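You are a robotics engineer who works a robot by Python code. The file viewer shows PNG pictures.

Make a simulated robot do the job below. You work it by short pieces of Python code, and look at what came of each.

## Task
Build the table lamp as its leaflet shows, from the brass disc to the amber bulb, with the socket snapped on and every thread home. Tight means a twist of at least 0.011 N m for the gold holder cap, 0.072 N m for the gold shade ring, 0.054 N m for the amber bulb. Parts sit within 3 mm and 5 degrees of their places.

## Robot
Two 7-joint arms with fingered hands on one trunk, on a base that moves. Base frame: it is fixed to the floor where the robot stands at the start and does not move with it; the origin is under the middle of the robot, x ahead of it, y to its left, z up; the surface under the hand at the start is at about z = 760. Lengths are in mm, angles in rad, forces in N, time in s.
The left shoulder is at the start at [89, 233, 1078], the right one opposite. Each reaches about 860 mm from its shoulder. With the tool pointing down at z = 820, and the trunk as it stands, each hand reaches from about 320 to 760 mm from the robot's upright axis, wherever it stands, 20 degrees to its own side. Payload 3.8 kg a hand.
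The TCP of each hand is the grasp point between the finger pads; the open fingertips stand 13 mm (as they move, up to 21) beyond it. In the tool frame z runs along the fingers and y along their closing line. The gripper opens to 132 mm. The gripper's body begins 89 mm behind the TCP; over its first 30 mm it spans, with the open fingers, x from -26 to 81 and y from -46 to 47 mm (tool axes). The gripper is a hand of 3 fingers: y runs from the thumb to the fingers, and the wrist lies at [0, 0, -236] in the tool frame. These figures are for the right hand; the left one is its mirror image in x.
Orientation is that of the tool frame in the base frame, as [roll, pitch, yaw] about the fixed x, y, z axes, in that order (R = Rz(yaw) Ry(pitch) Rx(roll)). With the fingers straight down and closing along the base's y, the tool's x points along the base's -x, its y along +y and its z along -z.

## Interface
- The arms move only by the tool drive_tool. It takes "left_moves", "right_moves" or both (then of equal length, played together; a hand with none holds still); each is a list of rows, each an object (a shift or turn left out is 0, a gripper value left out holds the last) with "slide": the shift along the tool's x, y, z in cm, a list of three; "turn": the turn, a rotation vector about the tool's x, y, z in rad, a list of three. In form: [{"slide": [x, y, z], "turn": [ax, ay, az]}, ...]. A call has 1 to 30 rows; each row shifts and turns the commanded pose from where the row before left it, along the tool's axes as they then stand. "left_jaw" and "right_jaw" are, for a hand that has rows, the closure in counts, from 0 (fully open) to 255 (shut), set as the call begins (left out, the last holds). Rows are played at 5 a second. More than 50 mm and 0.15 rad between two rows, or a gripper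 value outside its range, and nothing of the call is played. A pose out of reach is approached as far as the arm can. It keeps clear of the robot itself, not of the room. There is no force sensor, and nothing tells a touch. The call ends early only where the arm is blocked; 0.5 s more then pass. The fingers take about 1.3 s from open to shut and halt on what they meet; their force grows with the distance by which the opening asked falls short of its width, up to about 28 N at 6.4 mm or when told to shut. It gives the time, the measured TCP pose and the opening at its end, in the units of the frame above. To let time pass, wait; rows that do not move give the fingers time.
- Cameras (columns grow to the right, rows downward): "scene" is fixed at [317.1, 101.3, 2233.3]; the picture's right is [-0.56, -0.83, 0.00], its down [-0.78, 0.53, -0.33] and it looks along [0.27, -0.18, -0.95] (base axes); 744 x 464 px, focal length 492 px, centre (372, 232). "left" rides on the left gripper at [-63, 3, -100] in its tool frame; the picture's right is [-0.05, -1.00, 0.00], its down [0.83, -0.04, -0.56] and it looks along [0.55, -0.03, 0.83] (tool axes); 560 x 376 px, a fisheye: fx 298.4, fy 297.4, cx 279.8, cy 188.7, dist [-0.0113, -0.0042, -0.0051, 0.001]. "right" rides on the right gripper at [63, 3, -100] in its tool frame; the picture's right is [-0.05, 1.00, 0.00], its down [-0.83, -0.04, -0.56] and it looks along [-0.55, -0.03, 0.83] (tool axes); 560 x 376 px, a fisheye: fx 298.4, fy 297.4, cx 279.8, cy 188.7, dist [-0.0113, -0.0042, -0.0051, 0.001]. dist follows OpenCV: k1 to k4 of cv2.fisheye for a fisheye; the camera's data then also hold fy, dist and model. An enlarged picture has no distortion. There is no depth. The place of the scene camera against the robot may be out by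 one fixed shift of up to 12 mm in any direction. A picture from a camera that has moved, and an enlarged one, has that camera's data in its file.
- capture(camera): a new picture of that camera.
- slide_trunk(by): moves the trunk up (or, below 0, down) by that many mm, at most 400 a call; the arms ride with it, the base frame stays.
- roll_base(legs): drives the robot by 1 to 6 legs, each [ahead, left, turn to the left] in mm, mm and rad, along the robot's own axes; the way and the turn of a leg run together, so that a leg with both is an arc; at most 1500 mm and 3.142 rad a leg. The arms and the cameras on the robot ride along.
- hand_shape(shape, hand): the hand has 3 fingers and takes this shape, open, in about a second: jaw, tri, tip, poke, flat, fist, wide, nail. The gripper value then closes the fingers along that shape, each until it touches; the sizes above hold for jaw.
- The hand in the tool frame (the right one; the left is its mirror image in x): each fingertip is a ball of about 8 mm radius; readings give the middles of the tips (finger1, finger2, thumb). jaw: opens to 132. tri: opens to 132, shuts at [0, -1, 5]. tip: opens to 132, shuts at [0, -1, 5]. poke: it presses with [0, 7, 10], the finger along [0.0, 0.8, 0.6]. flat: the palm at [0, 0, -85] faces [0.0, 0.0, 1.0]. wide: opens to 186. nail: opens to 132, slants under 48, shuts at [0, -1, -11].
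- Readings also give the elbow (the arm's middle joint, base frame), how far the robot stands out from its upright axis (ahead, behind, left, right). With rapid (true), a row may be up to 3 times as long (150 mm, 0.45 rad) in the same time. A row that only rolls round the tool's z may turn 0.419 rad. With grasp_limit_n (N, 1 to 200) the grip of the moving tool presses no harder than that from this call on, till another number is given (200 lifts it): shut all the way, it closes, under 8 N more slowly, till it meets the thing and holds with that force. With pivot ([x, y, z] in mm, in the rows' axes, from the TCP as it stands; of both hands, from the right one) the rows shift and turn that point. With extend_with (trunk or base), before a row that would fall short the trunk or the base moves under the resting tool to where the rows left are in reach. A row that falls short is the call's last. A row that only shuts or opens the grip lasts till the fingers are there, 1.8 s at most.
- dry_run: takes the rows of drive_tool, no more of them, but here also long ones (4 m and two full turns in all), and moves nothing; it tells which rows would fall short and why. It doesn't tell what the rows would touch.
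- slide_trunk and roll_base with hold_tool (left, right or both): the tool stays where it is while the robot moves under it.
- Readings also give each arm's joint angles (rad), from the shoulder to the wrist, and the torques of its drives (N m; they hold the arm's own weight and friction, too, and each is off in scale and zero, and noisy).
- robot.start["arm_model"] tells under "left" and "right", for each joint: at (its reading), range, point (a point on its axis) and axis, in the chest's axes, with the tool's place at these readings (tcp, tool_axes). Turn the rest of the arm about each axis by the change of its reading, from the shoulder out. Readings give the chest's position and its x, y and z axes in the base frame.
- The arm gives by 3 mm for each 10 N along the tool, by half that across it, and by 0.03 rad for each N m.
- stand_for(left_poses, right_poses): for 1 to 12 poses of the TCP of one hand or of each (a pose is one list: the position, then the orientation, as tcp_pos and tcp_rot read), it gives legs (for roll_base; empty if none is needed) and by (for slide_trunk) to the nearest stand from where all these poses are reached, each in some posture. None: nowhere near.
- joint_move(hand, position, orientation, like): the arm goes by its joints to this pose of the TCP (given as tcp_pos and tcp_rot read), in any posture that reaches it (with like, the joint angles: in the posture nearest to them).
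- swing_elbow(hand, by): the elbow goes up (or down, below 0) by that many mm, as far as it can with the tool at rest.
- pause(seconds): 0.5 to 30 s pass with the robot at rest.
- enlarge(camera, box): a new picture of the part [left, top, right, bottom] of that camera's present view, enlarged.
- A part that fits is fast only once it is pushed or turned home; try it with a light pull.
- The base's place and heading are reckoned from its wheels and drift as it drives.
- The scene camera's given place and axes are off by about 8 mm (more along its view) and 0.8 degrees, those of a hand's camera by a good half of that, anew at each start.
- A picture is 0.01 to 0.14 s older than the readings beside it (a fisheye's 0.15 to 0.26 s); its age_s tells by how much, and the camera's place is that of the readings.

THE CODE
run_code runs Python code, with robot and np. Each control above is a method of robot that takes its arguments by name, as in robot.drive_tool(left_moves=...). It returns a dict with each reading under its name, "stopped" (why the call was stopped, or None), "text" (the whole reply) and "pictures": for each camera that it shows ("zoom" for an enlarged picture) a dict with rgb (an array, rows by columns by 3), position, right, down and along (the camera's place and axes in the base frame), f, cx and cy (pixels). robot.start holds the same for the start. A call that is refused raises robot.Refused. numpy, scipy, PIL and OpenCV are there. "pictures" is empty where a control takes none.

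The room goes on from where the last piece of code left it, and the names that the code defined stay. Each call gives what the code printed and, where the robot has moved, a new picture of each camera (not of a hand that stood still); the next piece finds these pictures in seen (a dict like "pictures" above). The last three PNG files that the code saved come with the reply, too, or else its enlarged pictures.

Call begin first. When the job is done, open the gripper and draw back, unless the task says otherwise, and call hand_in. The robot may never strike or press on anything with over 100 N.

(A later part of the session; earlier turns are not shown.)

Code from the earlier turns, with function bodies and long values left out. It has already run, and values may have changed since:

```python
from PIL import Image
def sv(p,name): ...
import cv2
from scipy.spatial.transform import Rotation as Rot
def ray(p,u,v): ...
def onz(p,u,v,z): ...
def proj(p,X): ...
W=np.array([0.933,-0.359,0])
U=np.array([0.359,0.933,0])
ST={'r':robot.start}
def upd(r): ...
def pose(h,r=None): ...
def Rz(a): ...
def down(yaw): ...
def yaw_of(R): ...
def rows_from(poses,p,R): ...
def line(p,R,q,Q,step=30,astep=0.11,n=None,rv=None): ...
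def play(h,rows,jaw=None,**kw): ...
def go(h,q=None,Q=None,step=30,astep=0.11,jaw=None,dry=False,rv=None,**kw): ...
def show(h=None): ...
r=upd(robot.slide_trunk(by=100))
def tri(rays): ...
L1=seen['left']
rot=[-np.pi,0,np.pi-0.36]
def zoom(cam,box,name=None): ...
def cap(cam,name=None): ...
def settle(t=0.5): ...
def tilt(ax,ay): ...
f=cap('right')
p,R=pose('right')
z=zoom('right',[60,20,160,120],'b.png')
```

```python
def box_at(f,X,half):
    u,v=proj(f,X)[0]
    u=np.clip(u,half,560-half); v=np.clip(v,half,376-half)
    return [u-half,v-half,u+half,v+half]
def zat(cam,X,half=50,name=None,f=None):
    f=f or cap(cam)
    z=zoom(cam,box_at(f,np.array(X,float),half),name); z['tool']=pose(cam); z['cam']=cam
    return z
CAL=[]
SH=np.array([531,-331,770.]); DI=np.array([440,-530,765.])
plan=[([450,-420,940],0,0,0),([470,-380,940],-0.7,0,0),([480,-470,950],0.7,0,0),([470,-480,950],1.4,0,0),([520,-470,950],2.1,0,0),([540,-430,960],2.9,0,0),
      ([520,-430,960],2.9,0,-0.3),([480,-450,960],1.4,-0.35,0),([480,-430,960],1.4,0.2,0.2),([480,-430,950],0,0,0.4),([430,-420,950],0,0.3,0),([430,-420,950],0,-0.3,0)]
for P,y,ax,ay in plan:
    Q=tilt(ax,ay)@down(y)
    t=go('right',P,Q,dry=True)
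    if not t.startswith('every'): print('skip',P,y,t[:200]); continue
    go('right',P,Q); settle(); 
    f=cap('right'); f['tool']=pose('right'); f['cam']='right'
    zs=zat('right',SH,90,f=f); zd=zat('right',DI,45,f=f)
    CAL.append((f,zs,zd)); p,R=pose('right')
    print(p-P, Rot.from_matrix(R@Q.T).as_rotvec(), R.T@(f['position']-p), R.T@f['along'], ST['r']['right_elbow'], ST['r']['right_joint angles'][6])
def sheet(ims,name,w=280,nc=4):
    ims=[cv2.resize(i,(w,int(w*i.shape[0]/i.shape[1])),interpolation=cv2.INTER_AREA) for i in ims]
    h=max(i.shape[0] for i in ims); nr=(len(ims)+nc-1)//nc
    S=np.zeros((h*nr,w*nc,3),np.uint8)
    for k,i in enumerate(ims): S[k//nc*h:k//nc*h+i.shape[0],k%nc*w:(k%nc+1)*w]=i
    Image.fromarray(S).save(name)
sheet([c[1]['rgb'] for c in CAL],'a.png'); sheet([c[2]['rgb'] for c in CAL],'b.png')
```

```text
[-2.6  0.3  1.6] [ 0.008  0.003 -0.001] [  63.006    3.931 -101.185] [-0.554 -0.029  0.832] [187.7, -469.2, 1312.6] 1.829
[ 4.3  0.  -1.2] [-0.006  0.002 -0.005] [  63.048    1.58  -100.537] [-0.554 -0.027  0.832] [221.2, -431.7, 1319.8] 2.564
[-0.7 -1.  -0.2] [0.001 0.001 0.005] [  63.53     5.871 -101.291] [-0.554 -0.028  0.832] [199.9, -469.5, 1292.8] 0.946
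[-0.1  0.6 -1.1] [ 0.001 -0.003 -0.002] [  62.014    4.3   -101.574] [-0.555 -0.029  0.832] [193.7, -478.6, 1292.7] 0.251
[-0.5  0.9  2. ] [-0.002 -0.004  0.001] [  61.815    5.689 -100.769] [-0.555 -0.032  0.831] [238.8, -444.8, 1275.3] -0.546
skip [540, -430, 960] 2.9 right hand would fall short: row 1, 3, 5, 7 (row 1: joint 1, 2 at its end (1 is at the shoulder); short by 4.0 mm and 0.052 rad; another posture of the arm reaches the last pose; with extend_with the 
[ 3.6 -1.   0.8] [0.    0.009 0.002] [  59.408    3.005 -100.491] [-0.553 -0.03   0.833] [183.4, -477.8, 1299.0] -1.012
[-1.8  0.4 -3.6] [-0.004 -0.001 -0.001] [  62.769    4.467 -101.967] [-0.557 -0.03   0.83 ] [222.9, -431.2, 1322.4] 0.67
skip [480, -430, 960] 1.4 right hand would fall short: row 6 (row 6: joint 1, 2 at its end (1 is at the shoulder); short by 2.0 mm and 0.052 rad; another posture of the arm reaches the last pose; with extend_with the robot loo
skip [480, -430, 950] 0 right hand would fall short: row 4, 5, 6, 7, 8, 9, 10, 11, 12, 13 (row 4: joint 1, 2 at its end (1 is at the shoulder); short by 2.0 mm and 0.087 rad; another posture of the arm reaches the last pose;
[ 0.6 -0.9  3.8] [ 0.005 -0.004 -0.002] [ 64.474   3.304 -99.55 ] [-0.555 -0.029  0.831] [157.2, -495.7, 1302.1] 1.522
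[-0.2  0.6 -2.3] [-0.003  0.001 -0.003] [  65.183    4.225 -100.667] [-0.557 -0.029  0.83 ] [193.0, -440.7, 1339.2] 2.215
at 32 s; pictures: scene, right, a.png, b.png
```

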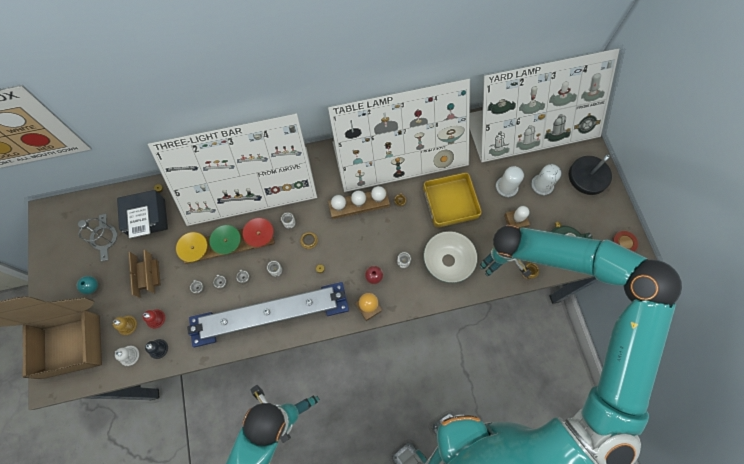

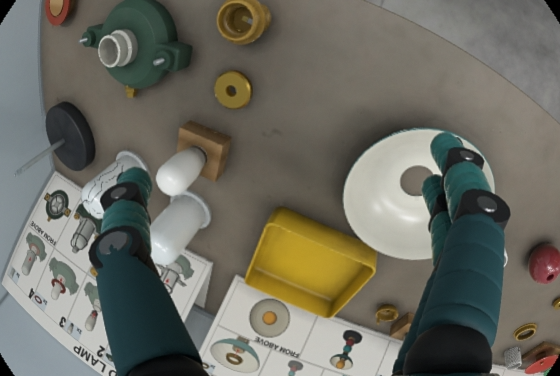

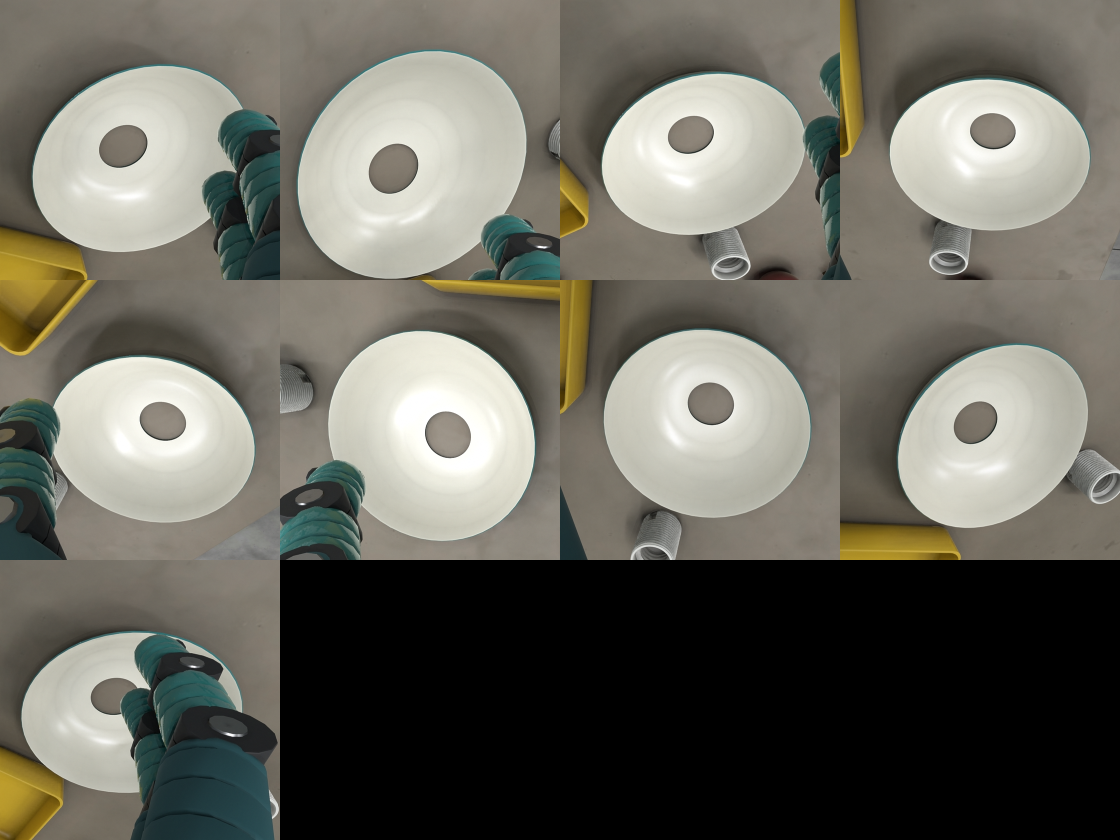

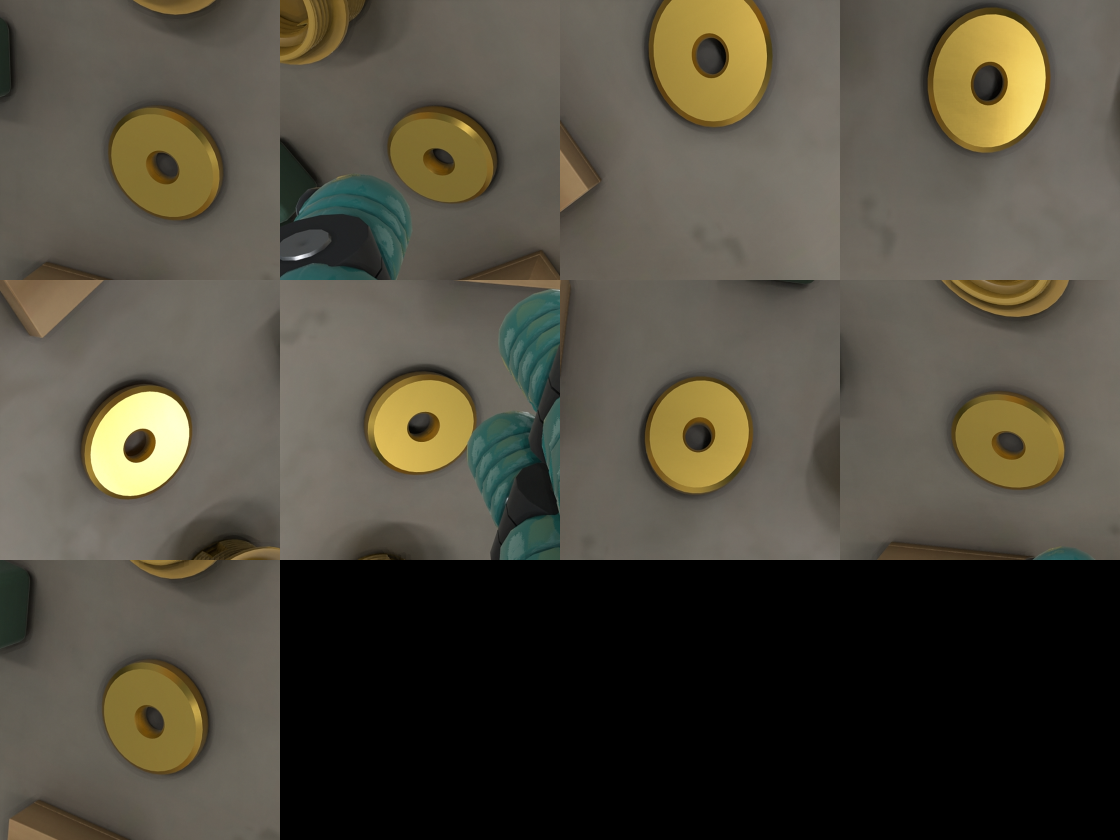

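```python
from scipy.ndimage import map_coordinates, gaussian_filter, gaussian_filter1d
from scipy.optimize import least_squares
def rays(p,uv):
    uv=np.atleast_2d(np.array(uv,float))
    if p.get('dist') is not None:
        K=np.array([[p['f'],0,p['cx']],[0,p.get('fy',p['f']),p['cy']],[0,0,1.]])
        xy=cv2.fisheye.undistortPoints(uv[None],K,np.array(p['dist'],float))[0]
    else: xy=(uv-[p['cx'],p['cy']])/p['f']
    d=np.array(p['along'])+xy[:,:1]*np.array(p['right'])+xy[:,1:]*np.array(p['down'])
    return d/np.linalg.norm(d,axis=1,keepdims=True)
def onzs(p,uv,z):
    d=rays(p,uv); o=np.array(p['position']); return o+d*((z-o[2])/d[:,2:])
PIX=0.5   # pixel centres at +0.5
def samp(img,uv): return map_coordinates(img,[uv[:,1]-PIX,uv[:,0]-PIX],order=1,cval=np.nan)
def chan(p,w=(1/3,1/3,1/3),s=0.8): return gaussian_filter(p['rgb'].astype(float)@np.array(w),s)
def circ(c,r,a): return np.array(c,float)+np.stack([r*np.cos(a),r*np.sin(a),0*a],1)
def find_circle(p,c,r,pol,img=None,srch=7,rs=(0,),d=0.4,st=0.5):
    img=chan(p) if img is None else img
    a=np.linspace(0,2*np.pi,48,endpoint=False); best=(-1e9,)
    g=np.arange(-srch,srch+1e-6,st); G=np.stack(np.meshgrid(g,g,[0]),-1).reshape(-1,3)
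    for dr in rs:
        vs=[]
        for s in (-d,d):
            X=(circ(c,r+dr+s,a)[None]+G[:,None]).reshape(-1,3)
            vs.append(samp(img,proj(p,X)).reshape(len(G),-1))
        D=np.nan_to_num(vs[1]-vs[0]); D=np.abs(D) if pol==0 else pol*D
        sc=np.mean(np.sign(D)*np.sqrt(np.abs(D)),1); k=np.argmax(sc)
        if sc[k]>best[0]: best=(sc[k],np.array(c)+G[k],r+dr)
    return best[1],best[2],best[0]
def edge_pts(p,c,r,pol,img=None,w=0.8,n=90,a=None,ming=2):
    img=chan(p) if img is None else img
    a=np.linspace(0,2*np.pi,n,endpoint=False) if a is None else a
    t=np.linspace(-w,w,41)
    V=np.stack([samp(img,proj(p,circ(c,r+s,a))) for s in t],1)
    ok=~np.isnan(V).any(1); V=np.nan_to_num(V)
    D=gaussian_filter1d(V,1.5,axis=1,order=1,mode='nearest'); D=np.abs(D) if pol==0 else pol*D
    k=np.argmax(D,1); ok&=(k>1)&(k<39); k=np.clip(k,1,39); i=np.arange(len(a))
    y0,y1,y2=D[i,k-1],D[i,k],D[i,k+1]; off=0.5*(y0-y2)/np.minimum(y0-2*y1+y2,-1e-9)
    ok&=y1*10>ming
    rr=r+t[k]+off*(t[1]-t[0])
    return proj(p,circ(c,rr,a))[ok]
def fit_plane_circle(p,uv,z,r=None):
    X=onzs(p,uv,z)[:,:2]; c0=X.mean(0); r0=np.linalg.norm(X-c0,axis=1).mean()
    f=lambda x: np.linalg.norm(X-x[:2],axis=1)-(x[2] if r is None else r)
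    s=least_squares(f,[*c0,r0],loss='cauchy',f_scale=0.15); e=f(s.x)
    return np.array([*s.x[:2],z]),(s.x[2] if r is None else r),e
def draw(p,circles=(),pts=None,name=None,sc=1):
    im=np.ascontiguousarray(p['rgb'].copy())
    if sc!=1: im=cv2.resize(im,None,fx=sc,fy=sc,interpolation=cv2.INTER_CUBIC)
    cols=[(255,0,0),(0,255,0),(0,128,255),(255,0,255),(0,255,255),(255,255,0)]
    for k,(c,r) in enumerate(circles):
        uv=proj(p,circ(c,r,np.linspace(0,2*np.pi,60,endpoint=False)))*sc
        for u,v in uv:
            if abs(u)<5000 and abs(v)<5000: cv2.circle(im,(int((u-PIX)*16),int((v-PIX)*16)),12,cols[k%6],-1,cv2.LINE_AA,4)
    if pts is not None:
        for u,v in np.array(pts)*sc: cv2.circle(im,(int((u-PIX)*16),int((v-PIX)*16)),16,(255,0,0),-1,cv2.LINE_AA,4)
    if name: Image.fromarray(im).save(name)
    return im
OBS=[]; ims=[];ims2=[]
for k,(f,zs,zd) in enumerate(CAL):
    allp=[]
    for nm,pp,c,r,pol,rs,srch in [('hole',zs,[531,-331,762],20,1,np.arange(-2,2.1,0.5),10),('dface',zd,[440,-530,768],19,-1,np.arange(-3,2.1,0.5),10),('dhole',zd,None,7,1,np.arange(-2,1.1,0.25),1.5)]:
        if c is None: c=cl
        cl,rl,s=find_circle(pp,c,r,pol,rs=rs,srch=srch)
        uv=edge_pts(pp,cl,rl,pol); cl,rl,e=fit_plane_circle(pp,uv,cl[2]); uv=edge_pts(pp,cl,rl,pol,w=0.6);cl,rl,e=fit_plane_circle(pp,uv,cl[2])
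        uv=uv[np.abs(e)<0.4]
        print(k,nm,cl,round(rl,2),len(uv),round(np.median(np.abs(e)),3))
        OBS.append((k,nm,pp,uv))
        if nm=='hole': ims.append(draw(pp,pts=uv))
        else: allp+=list(uv)
    ims2.append(draw(zd,pts=allp))
sheet(ims,'a.png',w=370,nc=3); sheet(ims2,'b.png',w=370,nc=3)
print(robot.capture(camera='right')['text'])
```

```text
0 hole [ 532.608 -324.764  762.   ] 19.74 90 0.039
0 dface [ 442.732 -526.841  768.   ] 21.12 67 0.137
0 dhole [ 443.204 -528.206  768.   ] 6.5 90 0.022
1 hole [ 534.226 -328.998  762.   ] 19.67 90 0.038
1 dface [ 445.004 -530.483  768.   ] 21.25 69 0.087
1 dhole [ 445.142 -532.21   768.   ] 6.44 85 0.036
2 hole [ 528.543 -325.495  762.   ] 19.64 90 0.047
2 dface [ 439.38  -527.292  768.   ] 19.69 70 0.022
2 dhole [ 439.38  -527.286  768.   ] 6.47 90 0.011
3 hole [ 525.969 -326.421  762.   ] 19.69 90 0.05
3 dface [ 435.988 -528.146  768.   ] 19.64 90 0.017
3 dhole [ 436.003 -528.146  768.   ] 6.45 90 0.015
4 hole [ 523.746 -329.033  762.   ] 19.72 90 0.041
4 dface [ 433.268 -531.26   768.   ] 19.69 90 0.026
4 dhole [ 433.279 -531.264  768.   ] 6.44 90 0.017
5 hole [ 527.442 -333.825  762.   ] 19.6 90 0.028
5 dface [ 437.434 -535.217  768.   ] 19.56 90 0.026
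5 dhole [ 437.432 -535.223  768.   ] 6.42 90 0.018
6 hole [ 526.348 -327.536  762.   ] 19.59 90 0.042
6 dface [ 437.222 -529.074  768.   ] 19.6 90 0.019
6 dhole [ 437.228 -529.07   768.   ] 6.44 90 0.017
7 hole [ 532.859 -324.457  762.   ] 19.79 90 0.051
7 dface [ 443.605 -528.447  768.   ] 19.83 79 0.019
7 dhole [ 443.601 -528.433  768.   ] 6.52 90 0.022
8 hole [ 530.904 -327.245  762.   ] 19.55 68 0.03
8 dface [ 442.072 -527.681  768.   ] 21.06 71 0.119
8 dhole [ 442.73  -529.123  768.   ] 6.41 89 0.034
taken
at 32 s; pictures: a.png, b.png
```

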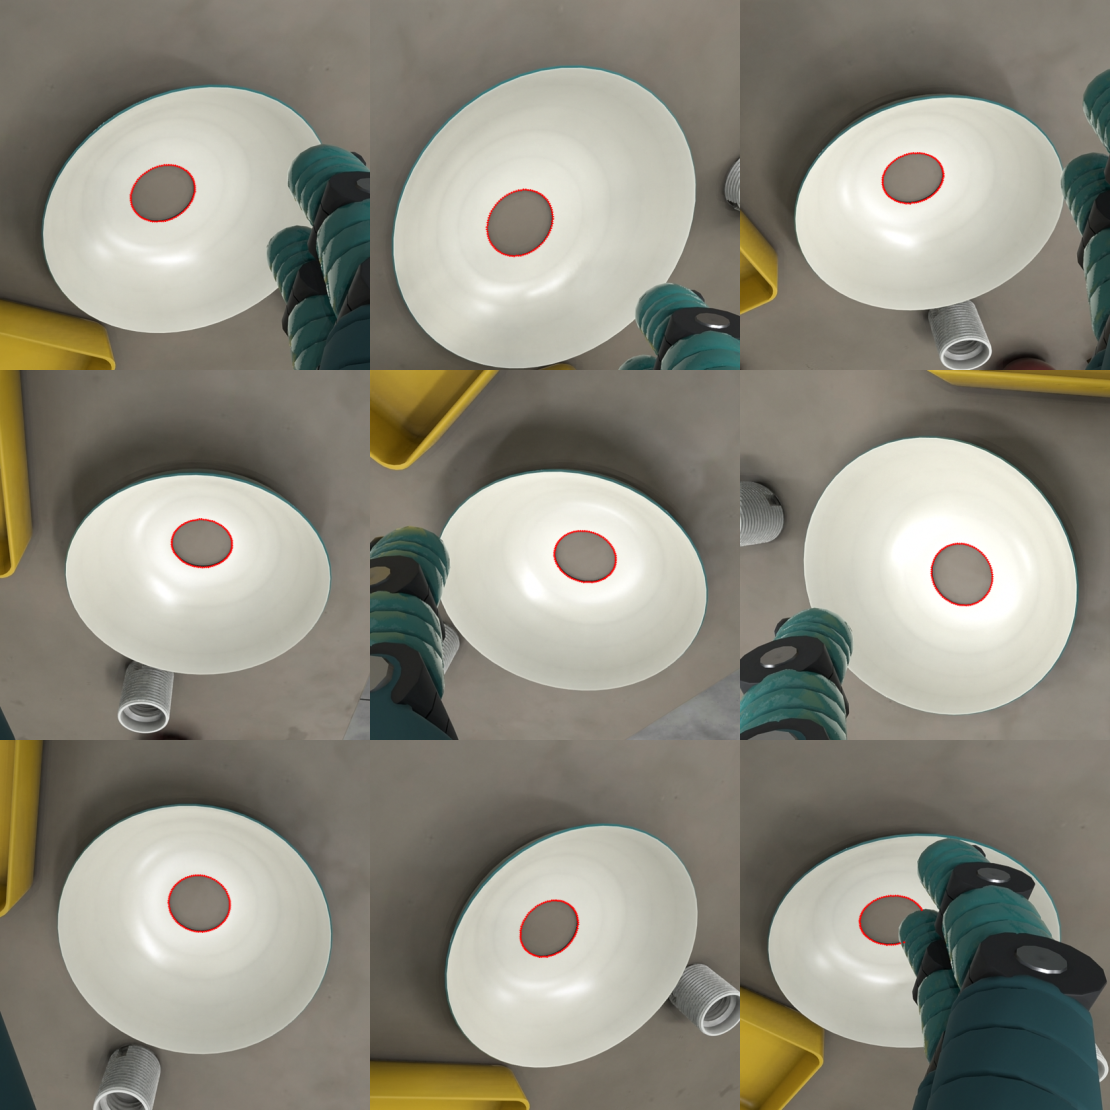

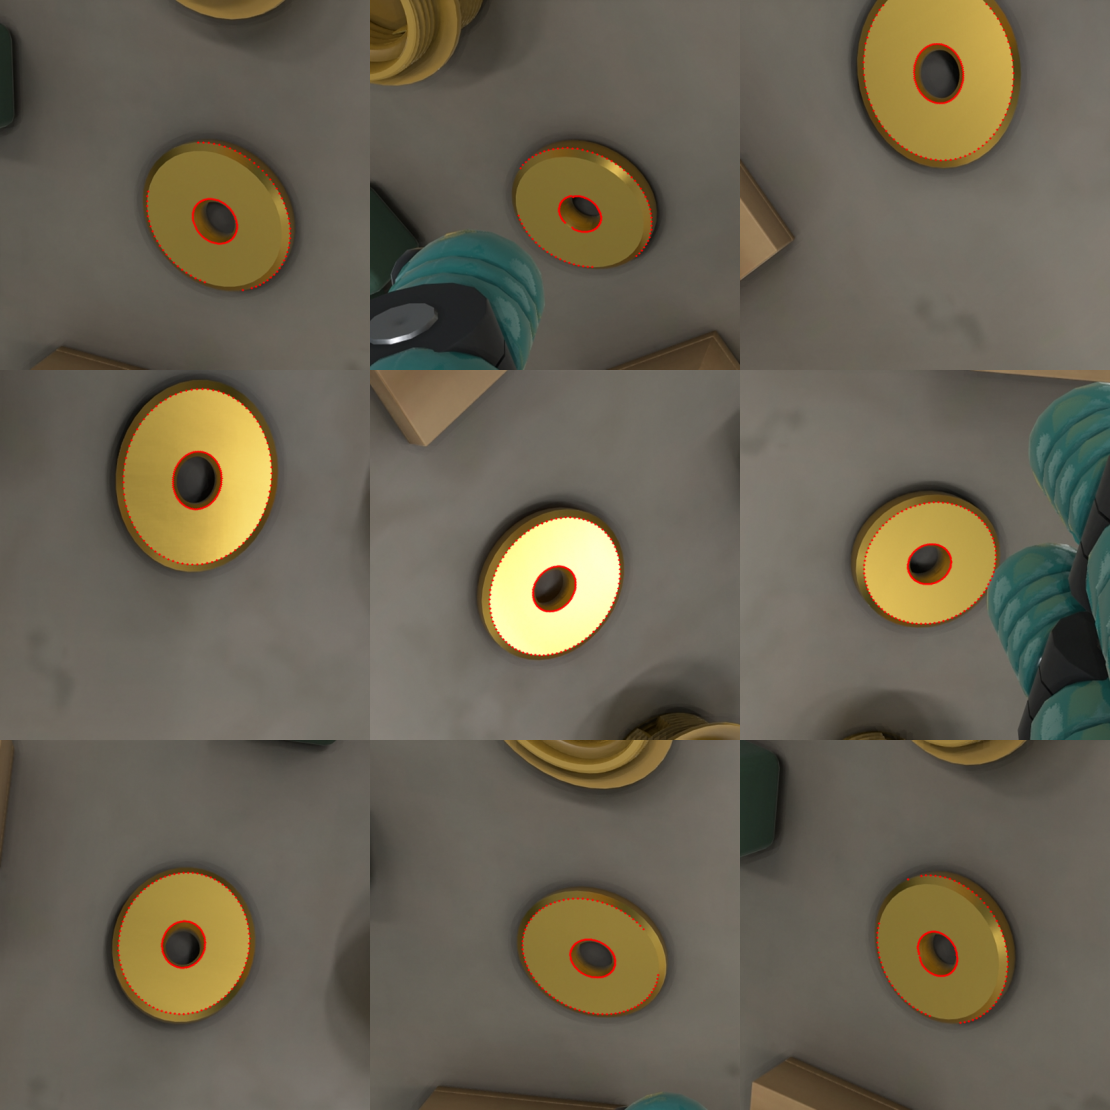

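```python
def camRT(p):
    M=np.stack([p['right'],p['down'],p['along']],1); return np.array(p['position'],float),Rot.from_matrix(M).as_matrix()
def withRT(p,o,M):
    q=dict(p); q['position']=o; q['right'],q['down'],q['along']=M[:,0],M[:,1],M[:,2]; return q
m0=np.mean([c[0]['tool'][1].T@(c[0]['position']-c[0]['tool'][0]) for c in CAL],0)
M0=Rot.from_matrix([c[0]['tool'][1].T@camRT(c[0])[1] for c in CAL]).mean().as_matrix()
print(m0,M0)
def corr(p,x,mode):
    if mode=='cam': o,M=camRT(p)
    else:
        t,R=p['tool']; o,M=t+R@m0,R@M0
    return withRT(p,o+M@x[:3],M@Rot.from_rotvec(x[3:6]).as_matrix())
O2=[o for o in OBS if not(o[1]=='dface' and o[0] in(0,1,8))]
def res(x,mode,per=False):
    C={'hole':(x[6:9],x[12]),'dface':(x[9:12],x[13]),'dhole':(x[9:12],x[14])}; out=[]
    for k,nm,pp,uv in O2:
        c,r=C[nm]; q=corr(pp,x,mode); X=onzs(q,uv,c[2])
        if per:
            cc,rr,e=fit_plane_circle(q,uv,c[2]); print(k,nm,(cc-c)[:2],round(rr-r,2))
        out.append(np.linalg.norm(X[:,:2]-c[:2],axis=1)-r)
    return np.concatenate(out)
SOL={}
for mode in('cam','tcp'):
    s=least_squares(res,[0,0,0,0,0,0,530,-328,762,440,-530,768,19.7,19.6,6.5],args=(mode,),x_scale=[1,1,1,.01,.01,.01]+[1]*9)
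    print(mode,s.x,np.sqrt(np.mean(s.fun**2))); res(s.x,mode,True); SOL[mode]=s.x
```

```text
[  62.805    4.041 -100.892] [[-0.052 -0.83  -0.555]
 [ 0.999 -0.042 -0.029]
 [ 0.001 -0.556  0.831]]
cam [  -5.964   -1.31    -3.747   -0.002    0.005    0.     529.38  -329.631  764.397  440.089 -531.935  772.362   19.734   19.557    6.423] 0.4588184141181286
0 hole [0.428 0.949] 0.08
0 dhole [-0.041  0.285] 0.01
1 hole [-0.155 -0.609] -0.02
1 dhole [ 0.194 -0.121] -0.04
2 hole [-0.389 -0.463] -0.03
2 dface [-0.058 -0.515] -0.02
2 dhole [-0.058 -0.515] 0.0
3 hole [-0.005 -0.066] -0.02
3 dface [-0.091 -0.028] -0.04
3 dhole [-0.07  -0.032] -0.01
4 hole [-0.833  0.286] -0.01
4 dface [-0.924  0.149] 0.05
4 dhole [-0.907  0.145] -0.01
5 hole [ 0.803 -0.554] -0.09
5 dface [ 0.43  -0.027] 0.03
5 dhole [ 0.43  -0.029] 0.01
6 hole [0.727 0.348] -0.05
6 dface [0.891 0.446] 0.0
6 dhole [0.902 0.447] 0.01
7 hole [-0.025  0.185] 0.03
7 dface [-0.206 -0.179] -0.01
7 dhole [-0.214 -0.178] 0.0
8 hole [-0.64  -0.218] -0.04
8 dhole [-0.377 -0.044] -0.04
tcp [  -5.187   -2.249   -7.931   -0.005   -0.001    0.007  532.497 -328.68   762.294  439.695 -534.304  770.472   20.14    19.952    6.566] 0.5908845741757538
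0 hole [-0.577  0.678] 0.06
0 dhole [-1.166  0.411] -0.0
1 hole [-0.377  0.299] -0.02
1 dhole [-0.426  0.404] -0.02
2 hole [ 0.357 -0.887] -0.05
2 dface [ 0.51 -0.45] -0.1
2 dhole [ 0.505 -0.451] -0.04
3 hole [-0.471 -0.314] -0.03
3 dface [-0.282 -0.052] -0.14
3 dhole [-0.265 -0.06 ] -0.06
4 hole [-0.845  1.241] -0.0
4 dface [-0.551  1.03 ] 0.03
4 dhole [-0.532  1.022] -0.03
5 hole [ 0.808 -0.57 ] 0.0
5 dface [ 0.46  -0.884] 0.09
5 dhole [ 0.467 -0.89 ] 0.02
6 hole [ 0.2   -0.519] -0.11
6 dface [0.497 0.428] -0.11
6 dhole [0.505 0.428] -0.04
7 hole [0.44  0.184] 0.07
7 dface [-0.081 -0.684] 0.06
7 dhole [-0.089 -0.679] 0.02
8 hole [ 0.491 -0.151] -0.03
8 dhole [0.541 0.335] -0.06
at 32 s; pictures: none, as the robot has not moved
```

```python
rng=np.random.default_rng(1)
def calib_pose(P,Q):
    go('right',P,Q); settle()
    f=cap('right'); f['tool']=pose('right'); f['cam']='right'; f['rd']=ST['r']
    zs=zat('right',SH,90,f=f); zd=zat('right',DI,45,f=f)
    CAL.append((f,zs,zd))
n=0
for y in list(np.linspace(-0.6,3.4,13))+list(np.linspace(3.4,-0.6,13)):
    for tries in range(12):
        a=rng.uniform(0,2*np.pi); m=rng.uniform(0.25,0.5)
        Q=tilt(m*np.cos(a),m*np.sin(a))@down(y)
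        v=Q@M0[:,2]
        if v[2]>-0.62: continue
        C=np.array([485,-430,765.]); P=C-v*rng.uniform(200,250)-Q@np.array([25,0,0]); 
        if P[2]<945: P=P+v*(945-P[2])/v[2]
        if P[1]<-540 or P[0]>620: continue
        if go('right',P,Q,dry=True).startswith('every'):
            calib_pose(P,Q); n+=1; print(round(y,2),P,pose('right')[0]-P,ST['r']['right_elbow']); break
print(n)
sheet([c[0]['rgb'] for c in CAL[9:]],'a.png',w=280,nc=5)
```

```text
-0.6 [ 323.058 -354.251  945.   ] [ 0.842  0.051 -0.5  ] [40.5, -555.5, 1093.1]
-0.27 [ 373.015 -489.802  948.748] [ 0.485 -0.798  2.452] [73.3, -555.6, 1098.6]
0.07 [ 361.598 -371.252  945.   ] [-0.298  0.352 -0.8  ] [159.0, -536.1, 1142.4]
0.4 [ 351.23  -512.022  945.   ] [-2.53  -1.578 -1.8  ] [54.8, -532.2, 1309.1]
0.73 [ 416.891 -442.58   972.954] [2.209 0.68  1.046] [176.5, -531.3, 1171.8]
1.07 [ 430.695 -426.095  951.87 ] [-0.495  0.695  0.43 ] [197.7, -520.8, 1171.0]
1.4 [ 474.485 -458.287  950.197] [-0.085  1.587  1.303] [214.6, -512.0, 1170.2]
1.73 [ 423.822 -483.649  978.901] [-1.922 -0.451 -0.301] [78.0, -547.9, 1262.3]
2.07 [ 536.163 -426.484  966.895] [ 1.637 -1.416  0.005] [283.5, -448.0, 1173.0]
2.4 [ 529.509 -461.266  978.979] [-0.509  0.566 -1.279] [215.1, -505.9, 1192.8]
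2.73 [ 524.985 -443.833  986.511] [-0.285 -0.767  0.589] [190.4, -524.3, 1202.1]
3.07 [ 530.72  -401.559  989.057] [ 0.58  -0.541  1.243] [208.1, -515.5, 1200.7]
3.4 [ 516.416 -354.639  952.255] [-0.016  0.839 -0.555] [229.5, -494.9, 1178.2]
3.4 [ 580.011 -348.756  966.174] [ 0.889 -0.644 -1.874] [300.1, -428.0, 1175.8]
3.07 [ 529.133 -426.119  966.173] [ 0.367 -0.481  2.127] [194.2, -520.8, 1189.3]
2.73 [ 529.674 -395.803  981.224] [ 0.326  0.403 -0.124] [240.4, -485.9, 1180.8]
2.4 [ 472.81  -526.231  959.088] [ 0.79   1.431 -1.488] [85.8, -550.8, 1243.6]
2.07 [ 522.144 -470.496  993.792] [-2.644 -1.804  0.608] [226.0, -500.2, 1192.1]
1.73 [ 535.342 -483.412  982.366] [0.958 0.212 0.334] [282.0, -451.8, 1184.0]
1.4 [ 500.489 -485.258  986.834] [ 1.311 -0.442 -0.934] [253.7, -480.8, 1194.8]
1.07 [ 495.021 -437.492  983.026] [ 0.879  0.592 -0.226] [283.5, -444.5, 1220.0]
0.73 [ 317.702 -478.743  945.   ] [-2.402  2.043  0.7  ] [-18.0, -531.6, 1304.9]
0.4 [ 453.381 -388.424  955.249] [ 0.819 -2.276 -0.249] [270.9, -460.7, 1213.2]
0.07 [ 368.074 -515.507  945.   ] [-1.274  0.207  1.5  ] [83.8, -549.0, 1255.2]
-0.27 [ 442.022 -348.935  945.   ] [-0.222 -0.765  0.9  ] [265.8, -464.9, 1207.6]
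-0.6 [ 489.521 -350.581  958.599] [ 0.679  1.881 -2.899] [307.0, -413.2, 1209.8]
26
at 86 s; pictures: scene, right, a.png
```

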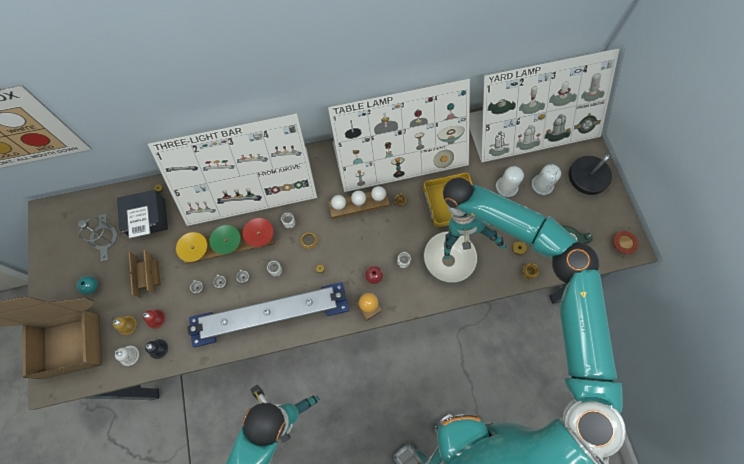

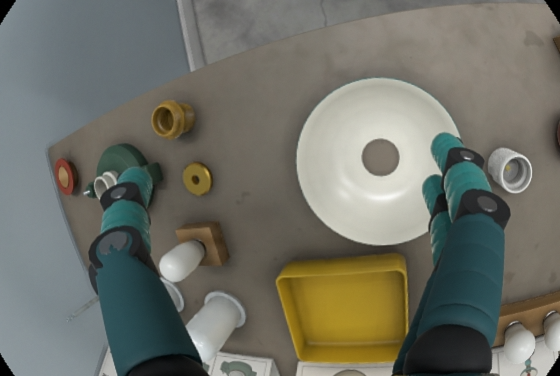

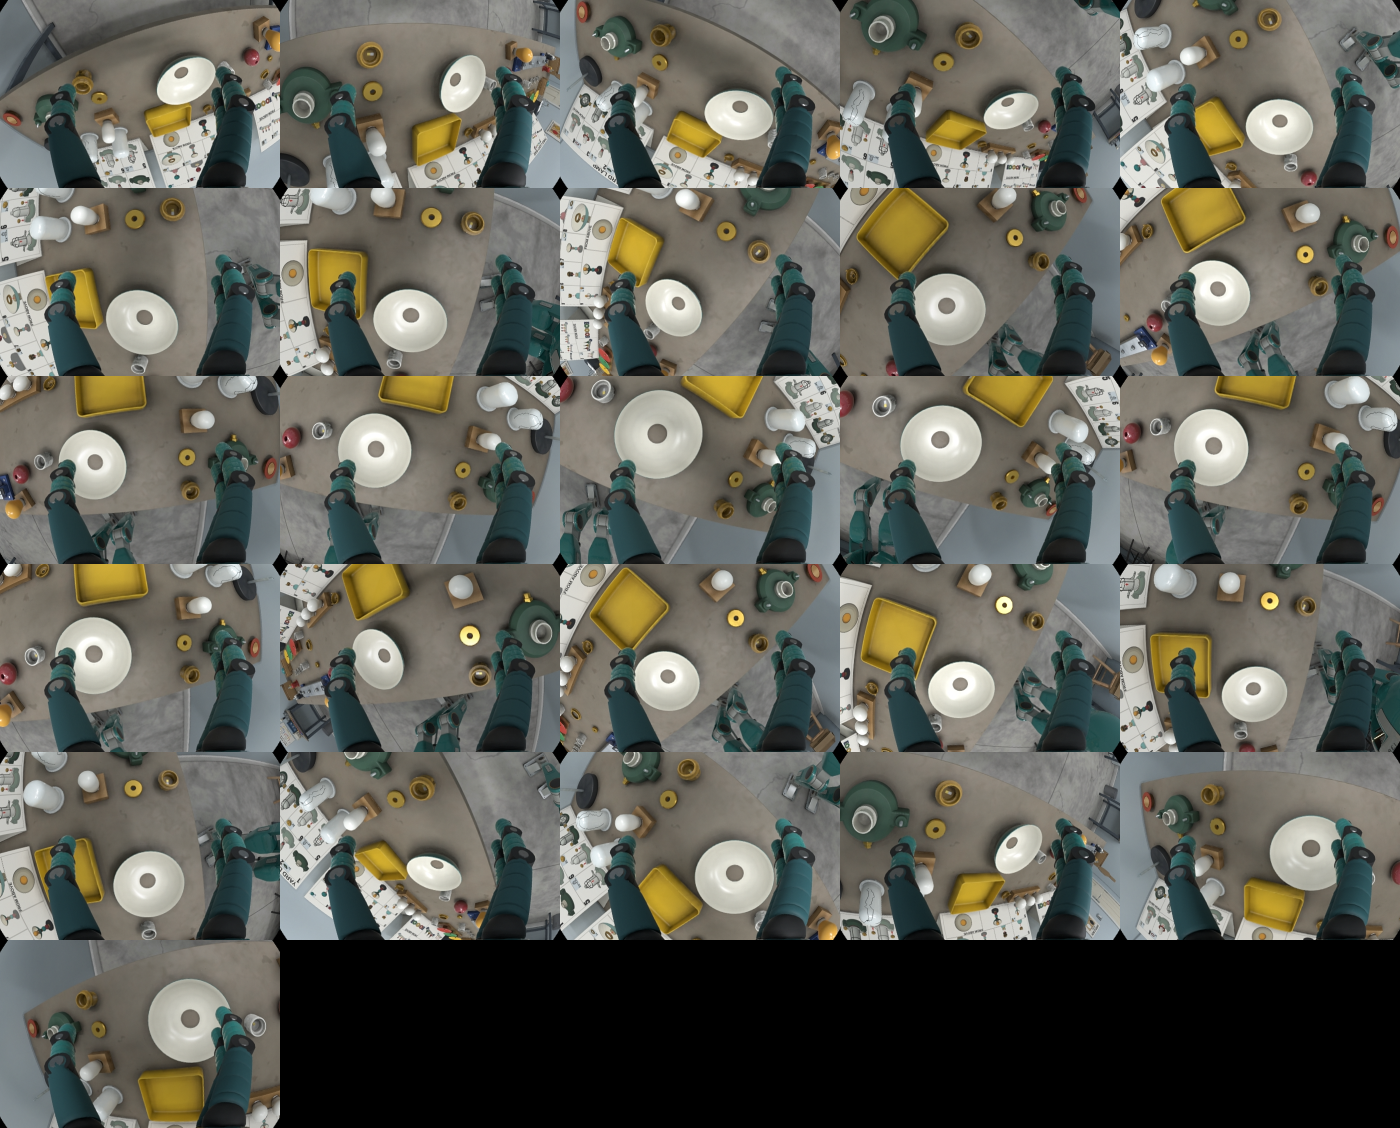

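```python
m0=np.mean([c[0]['tool'][1].T@(c[0]['position']-c[0]['tool'][0]) for c in CAL],0)
M0=Rot.from_matrix([c[0]['tool'][1].T@camRT(c[0])[1] for c in CAL]).mean().as_matrix()
print(m0,np.std([c[0]['tool'][1].T@(c[0]['position']-c[0]['tool'][0]) for c in CAL],0))
print(np.std([Rot.from_matrix(M0.T@c[0]['tool'][1].T@camRT(c[0])[1]).as_rotvec() for c in CAL],0)*1000)
x=SOL['cam']; O2=[]
for k,(f,zs,zd) in enumerate(CAL):
    for nm,pp,c,r,pol,srch in [('hole',zs,x[6:9],x[12],1,5),('dhole',zd,x[9:12],x[14],1,4),('dface',zd,None,x[13],0,0)]:
        q=corr(pp,x,'cam')
        if c is None: cl=cl; rl=r
        else: cl,rl,s=find_circle(q,c,r,pol,srch=srch,st=0.25)
        try:
            uv=edge_pts(q,cl,rl,pol,w=0.6); cl,rl,e=fit_plane_circle(q,uv,cl[2]); uv=uv[np.abs(e)<0.25]
        except Exception as ex: print(k,nm,'fail'); continue
        if len(uv)>60 and abs(rl-r)<0.3: O2.append((k,nm,pp,uv[::2]))
        else: print('drop',k,nm,len(uv),rl)
def corr(p,x,mode):
    o,M=camRT(p)
    if mode!='cam':
        t,R=p['tool']; o2,M2=t+R@m0,R@M0
        if mode=='tcp': o,M=o2,M2
        else: o=(o+o2)/2; M=Rot.from_matrix([M,M2]).mean().as_matrix()
    return withRT(p,o+M@x[:3],M@Rot.from_rotvec(x[3:6]).as_matrix())
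for mode in('cam','tcp','avg'):
    s=least_squares(res,x,args=(mode,),x_scale=[1,1,1,.01,.01,.01]+[1]*9)
    print(mode,s.x,s.x[3:6]*1000,np.sqrt(np.mean(s.fun**2))); SOL[mode]=s.x
    print('  cam in tool',m0+M0@s.x[:3])
_=res(SOL['avg'],'avg',True)
```

```text
[  62.611    3.903 -100.914] [1.535 1.034 0.861]
[1.351 1.455 1.601]
cam [  -3.849   -0.633   -8.793   -0.001   -0.001   -0.001  529.741 -328.143  763.231  438.598 -534.166  771.468   20.086   19.942    6.574] [-1.102 -1.053 -0.9  ] 0.7039464822044332
  cam in tool [  68.214    0.341 -107.875]
tcp [  -4.786   -1.377   -8.011   -0.002   -0.001    0.001  531.727 -328.736  762.174  440.019 -534.87   770.033   20.111   19.969    6.585] [-1.808 -0.777  1.385] 0.6308385059173123
  cam in tool [  68.447   -0.585 -106.81 ]
avg [  -4.334   -1.037   -8.402   -0.002   -0.001    0.     530.736 -328.44   762.706  439.307 -534.517  770.749   20.094   19.951    6.567] [-1.547 -0.873  0.269] 0.5158979878251136
  cam in tool [  68.357   -0.137 -107.325]
0 hole [0.047 1.125] 0.06
0 dhole [-0.407  0.457] 0.02
0 dface [-0.383  0.434] 0.06
1 hole [0.035 0.239] -0.0
1 dhole [0.013 0.008] -0.02
1 dface [0.008 0.044] 0.03
2 hole [-0.152 -0.564] -0.06
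2 dhole [-0.048 -0.095] -0.01
2 dface [-0.052 -0.096] -0.02
3 hole [ 0.151 -0.04 ] -0.0
3 dhole [-0.102  0.201] -0.04
3 dface [-0.119  0.2  ] -0.07
4 hole [-0.462  0.959] 0.05
4 dhole [-0.601  0.652] -0.04
4 dface [-0.609  0.654] 0.01
5 hole [ 1.115 -0.463] 0.03
5 dhole [ 0.828 -0.469] -0.01
5 dface [ 0.827 -0.463] 0.01
6 hole [0.573 0.246] -0.06
6 dhole [0.754 0.734] -0.02
6 dface [0.736 0.729] -0.04
7 hole [0.532 0.103] 0.04
7 dhole [ 0.402 -0.678] 0.02
7 dface [ 0.407 -0.708] 0.09
8 hole [-0.035  0.384] -0.05
8 dhole [0.269 0.739] -0.03
8 dface [0.243 0.751] -0.03
9 hole [-0.924  0.094] -0.1
9 dhole [-0.657  0.346] -0.04
9 dface [-0.619  0.299] -0.06
10 hole [-0.722 -1.051] -0.11
10 dhole [-0.628 -0.519] -0.01
10 dface [-0.618 -0.523] -0.02
11 hole [-0.326  0.308] -0.07
11 dhole [-0.174  0.419] -0.04
11 dface [-0.178  0.42 ] -0.01
12 hole [-0.505  0.646] -0.01
12 dhole [-0.688  0.361] -0.01
12 dface [-0.713  0.354] -0.0
13 hole [ 0.067 -0.098] -0.01
13 dhole [ 0.198 -0.03 ] -0.01
13 dface [ 0.195 -0.038] -0.02
14 hole [0.793 0.028] -0.0
14 dhole [0.639 0.042] -0.01
14 dface [0.634 0.017] -0.0
15 hole [ 0.315 -0.166] 0.02
15 dhole [ 0.188 -0.075] -0.02
15 dface [ 0.188 -0.075] -0.04
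16 hole [0.52  0.046] 0.04
16 dhole [ 0.199 -0.333] 0.01
16 dface [ 0.214 -0.331] 0.04
17 hole [ 0.369 -0.581] 0.03
17 dhole [ 0.74  -0.762] -0.04
17 dface [ 0.724 -0.746] -0.04
18 hole [-0.545  0.471] 0.03
18 dhole [-0.336  0.452] -0.04
18 dface [-0.342  0.449] -0.05
19 hole [-0.213  0.062] 0.02
19 dhole [-0.207  0.235] -0.03
19 dface [-0.227  0.231] -0.03
20 hole [-0.114 -0.151] 0.04
20 dhole [0.328 0.045] -0.05
20 dface [0.322 0.046] -0.07
21 hole [ 0.485 -0.571] 0.03
21 dhole [ 0.239 -0.33 ] -0.04
21 dface [ 0.262 -0.351] -0.02
22 hole [-0.757  0.367] 0.08
22 dhole [-0.864  0.442] -0.04
22 dface [-0.895  0.405] -0.01
23 hole [ 0.19  -0.283] 0.02
23 dhole [0.311 0.222] -0.04
23 dface [0.319 0.229] -0.08
24 hole [-0.371 -0.902] 0.02
24 dhole [-0.585 -0.943] -0.04
24 dface [-0.575 -0.929] -0.0
25 hole [0.178 0.314] -0.01
25 dhole [0.081 0.111] -0.04
25 dface [0.065 0.129] -0.01
26 hole [-1.003 -0.036] 0.05
26 dhole [-1.253 -0.427] -0.01
26 dface [-1.27  -0.427] 0.04
27 hole [-0.388 -0.762] 0.01
27 dhole [-0.438 -0.907] -0.03
27 dface [-0.447 -0.914] -0.02
28 hole [-0.616  0.252] 0.02
28 dhole [-0.386  0.169] -0.03
28 dface [-0.398  0.178] -0.04
29 hole [1.049 0.657] 0.04
29 dhole [1.265 0.363] -0.01
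29 dface [1.256 0.365] -0.02
30 hole [ 0.695 -0.319] -0.09
30 dhole [ 0.625 -0.059] -0.02
30 dface [ 0.601 -0.062] 0.0
31 hole [ 0.136 -0.245] -0.02
31 dhole [ 0.159 -0.312] -0.03
31 dface [ 0.157 -0.334] -0.02
32 hole [-0.983  0.092] -0.08
32 dhole [-0.561  0.391] -0.0
32 dface [-0.564  0.387] 0.03
33 hole [ 0.659 -0.177] -0.01
33 dhole [ 0.703 -0.611] -0.01
33 dface [ 0.703 -0.602] 0.06
34 hole [-0.073  0.123] -0.04
34 dhole [-0.09   0.411] -0.05
34 dface [-0.096  0.424] -0.05
at 86 s; pictures: none, as the robot has not moved
```

```python
XC=SOL['avg'].copy()
def C(p):
    if p.get('corrected'): return p
    q=corr(p,XC,'avg'); q['corrected']=True; return q
mT=m0+M0@XC[:3]; MT=M0@Rot.from_rotvec(XC[3:6]).as_matrix()
def T(p):  # picture with its camera in the tool frame
    q=withRT(p,mT.copy(),MT.copy()); q['corrected']=True; return q
def full(cam='right',name=None):
    f=cap(cam,name); f['tool']=pose(cam); f['cam']=cam
    return C(f) if cam=='right' else f
def look(X,half=40,name=None,cam='right',f=None):
    f=f or full(cam)
    z=zat(cam,X,half,name,f); return C(z) if cam=='right' else z
def wu(X): return np.array([np.dot(X[:2],W[:2]),np.dot(X[:2],U[:2])])
go('right',[400,-330,1030],down(0.3)); show('right')
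r=upd(robot.roll_base(legs=[[202,-199,0],[0,0,-0.15]])); show()
print(wu(np.array(ST['r']['right_elbow'])))
```

```text
right p [ 400.9 -330.8 1030.9] yaw 0.306 z [ 0.002  0.001 -1.   ] w 132.2 elb [167.3, -521.2, 1267.9] q [1.653, 1.604, -1.281, 2.014, -1.304, 1.545, 2.053]
left p [ 629.3   17.1 1052.8] yaw -0.149 z [ 0.003  0.002 -1.   ] w 131.8 elb [472.4, 270.1, 1254.6] q [1.599, 1.478, -1.086, 2.051, -1.293, 1.658, -0.602]
right p [ 543.6 -586.1 1031.5] yaw 0.155 z [ 0.001  0.001 -1.   ] w 132.2 elb [287.9, -740.6, 1266.4] q [1.655, 1.604, -1.281, 2.012, -1.302, 1.546, 2.053]
base [194.5, -200.7, -0.145] chest [192.5, -199.0, 1172.0] [0.9703, -0.1455, -0.1933] out [482.0, 280.0, 576.0, 595.0] trunk [-467.0, 15.0] t 91.8
[ 534.486 -587.624]
at 92 s; pictures: scene, right, left
```

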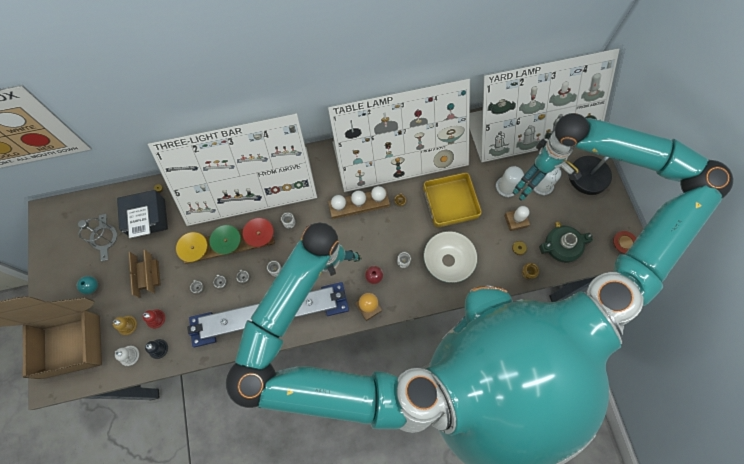

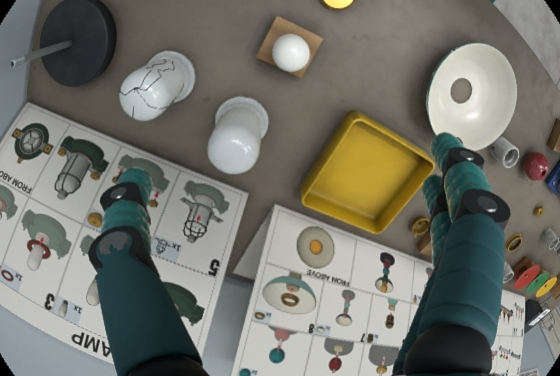

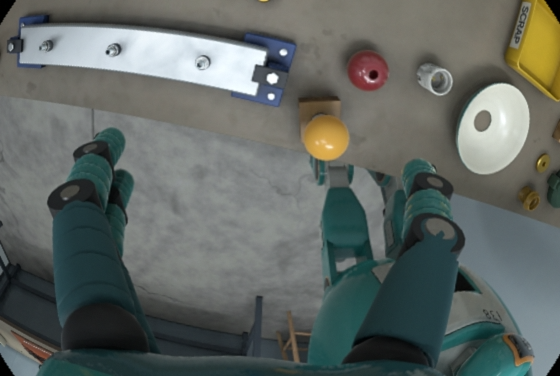

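```python
print(go('right',[470,-760,1000],down(-0.9),dry=True))
go('right',[470,-760,1000],down(-0.9)); settle(); show('right'); print(wu(np.array(ST['r']['right_elbow'])))
V1=look([500,-880,840],75,'a.png')
V1t=look([500,-880,900],25,'b.png')
```

```text
every row is in reach
right fingertips at the last pose, as now bent (base frame): [[521.0, -705.0, 996.0], [536.0, -724.0, 996.0], [411.0, -807.0, 997.0]]
right p [ 470.1 -760.8  999.6] yaw -0.902 z [-0.001  0.003 -1.   ] w 132.2 elb [172.2, -748.5, 1280.8] q [1.438, 1.962, -1.358, 1.843, -1.278, 1.396, 2.524]
[ 429.374 -636.531]
at 95 s; pictures: scene, right, a.png, b.png
```

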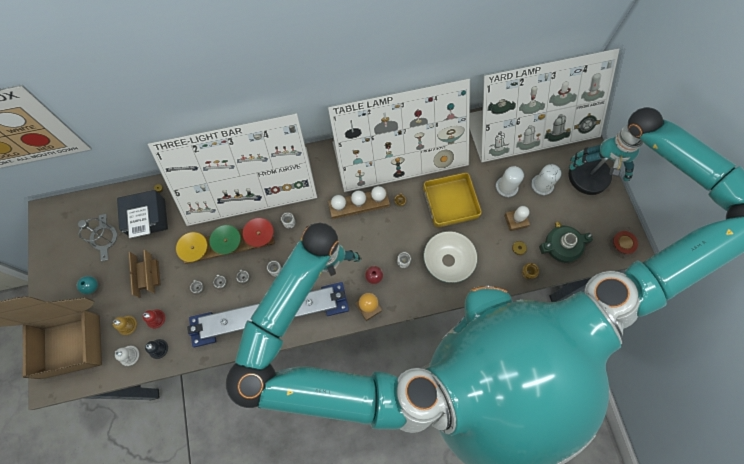

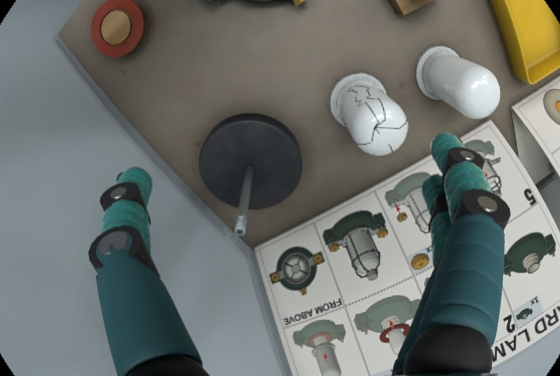

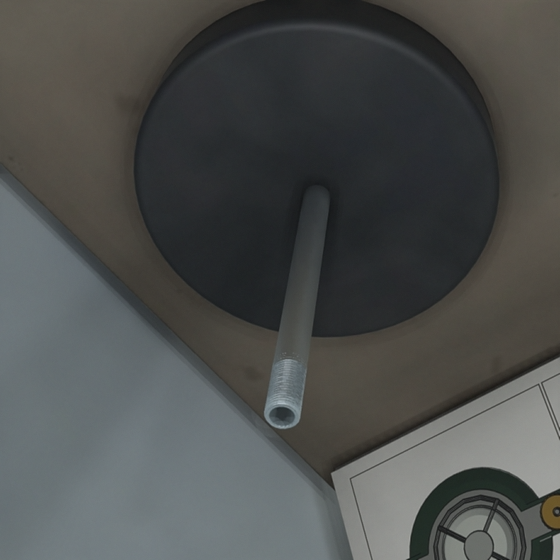

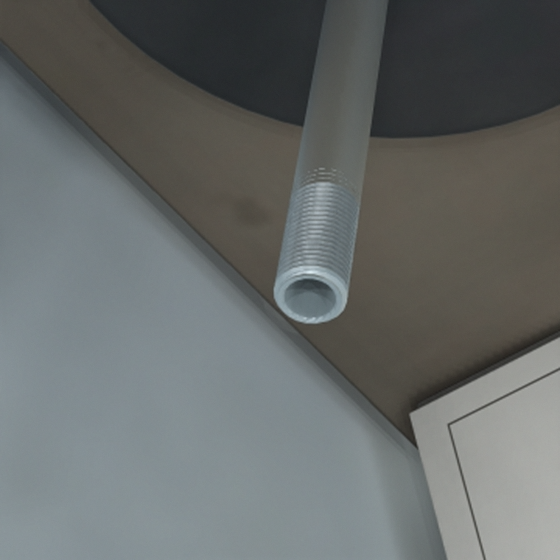

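```python
go('right',[470,-850,980],down(0.0),step=20); settle(); show('right'); print(wu(np.array(ST['r']['right_elbow'])),ST['r']['stands out'])
V2=look([500,-880,840],95,'a.png')
V2t=look([500,-880,905],30,'b.png')
```

```text
right p [ 471.1 -850.3  981.1] yaw 0.003 z [-0.003 -0.001 -1.   ] w 132.2 elb [193.9, -754.6, 1270.7] q [1.342, 1.894, -1.377, 1.511, -1.25, 1.37, 1.33]
[ 451.81  -634.432] [482.0, 280.0, 576.0, 688.0]
at 97 s; pictures: scene, right, a.png, b.png
```

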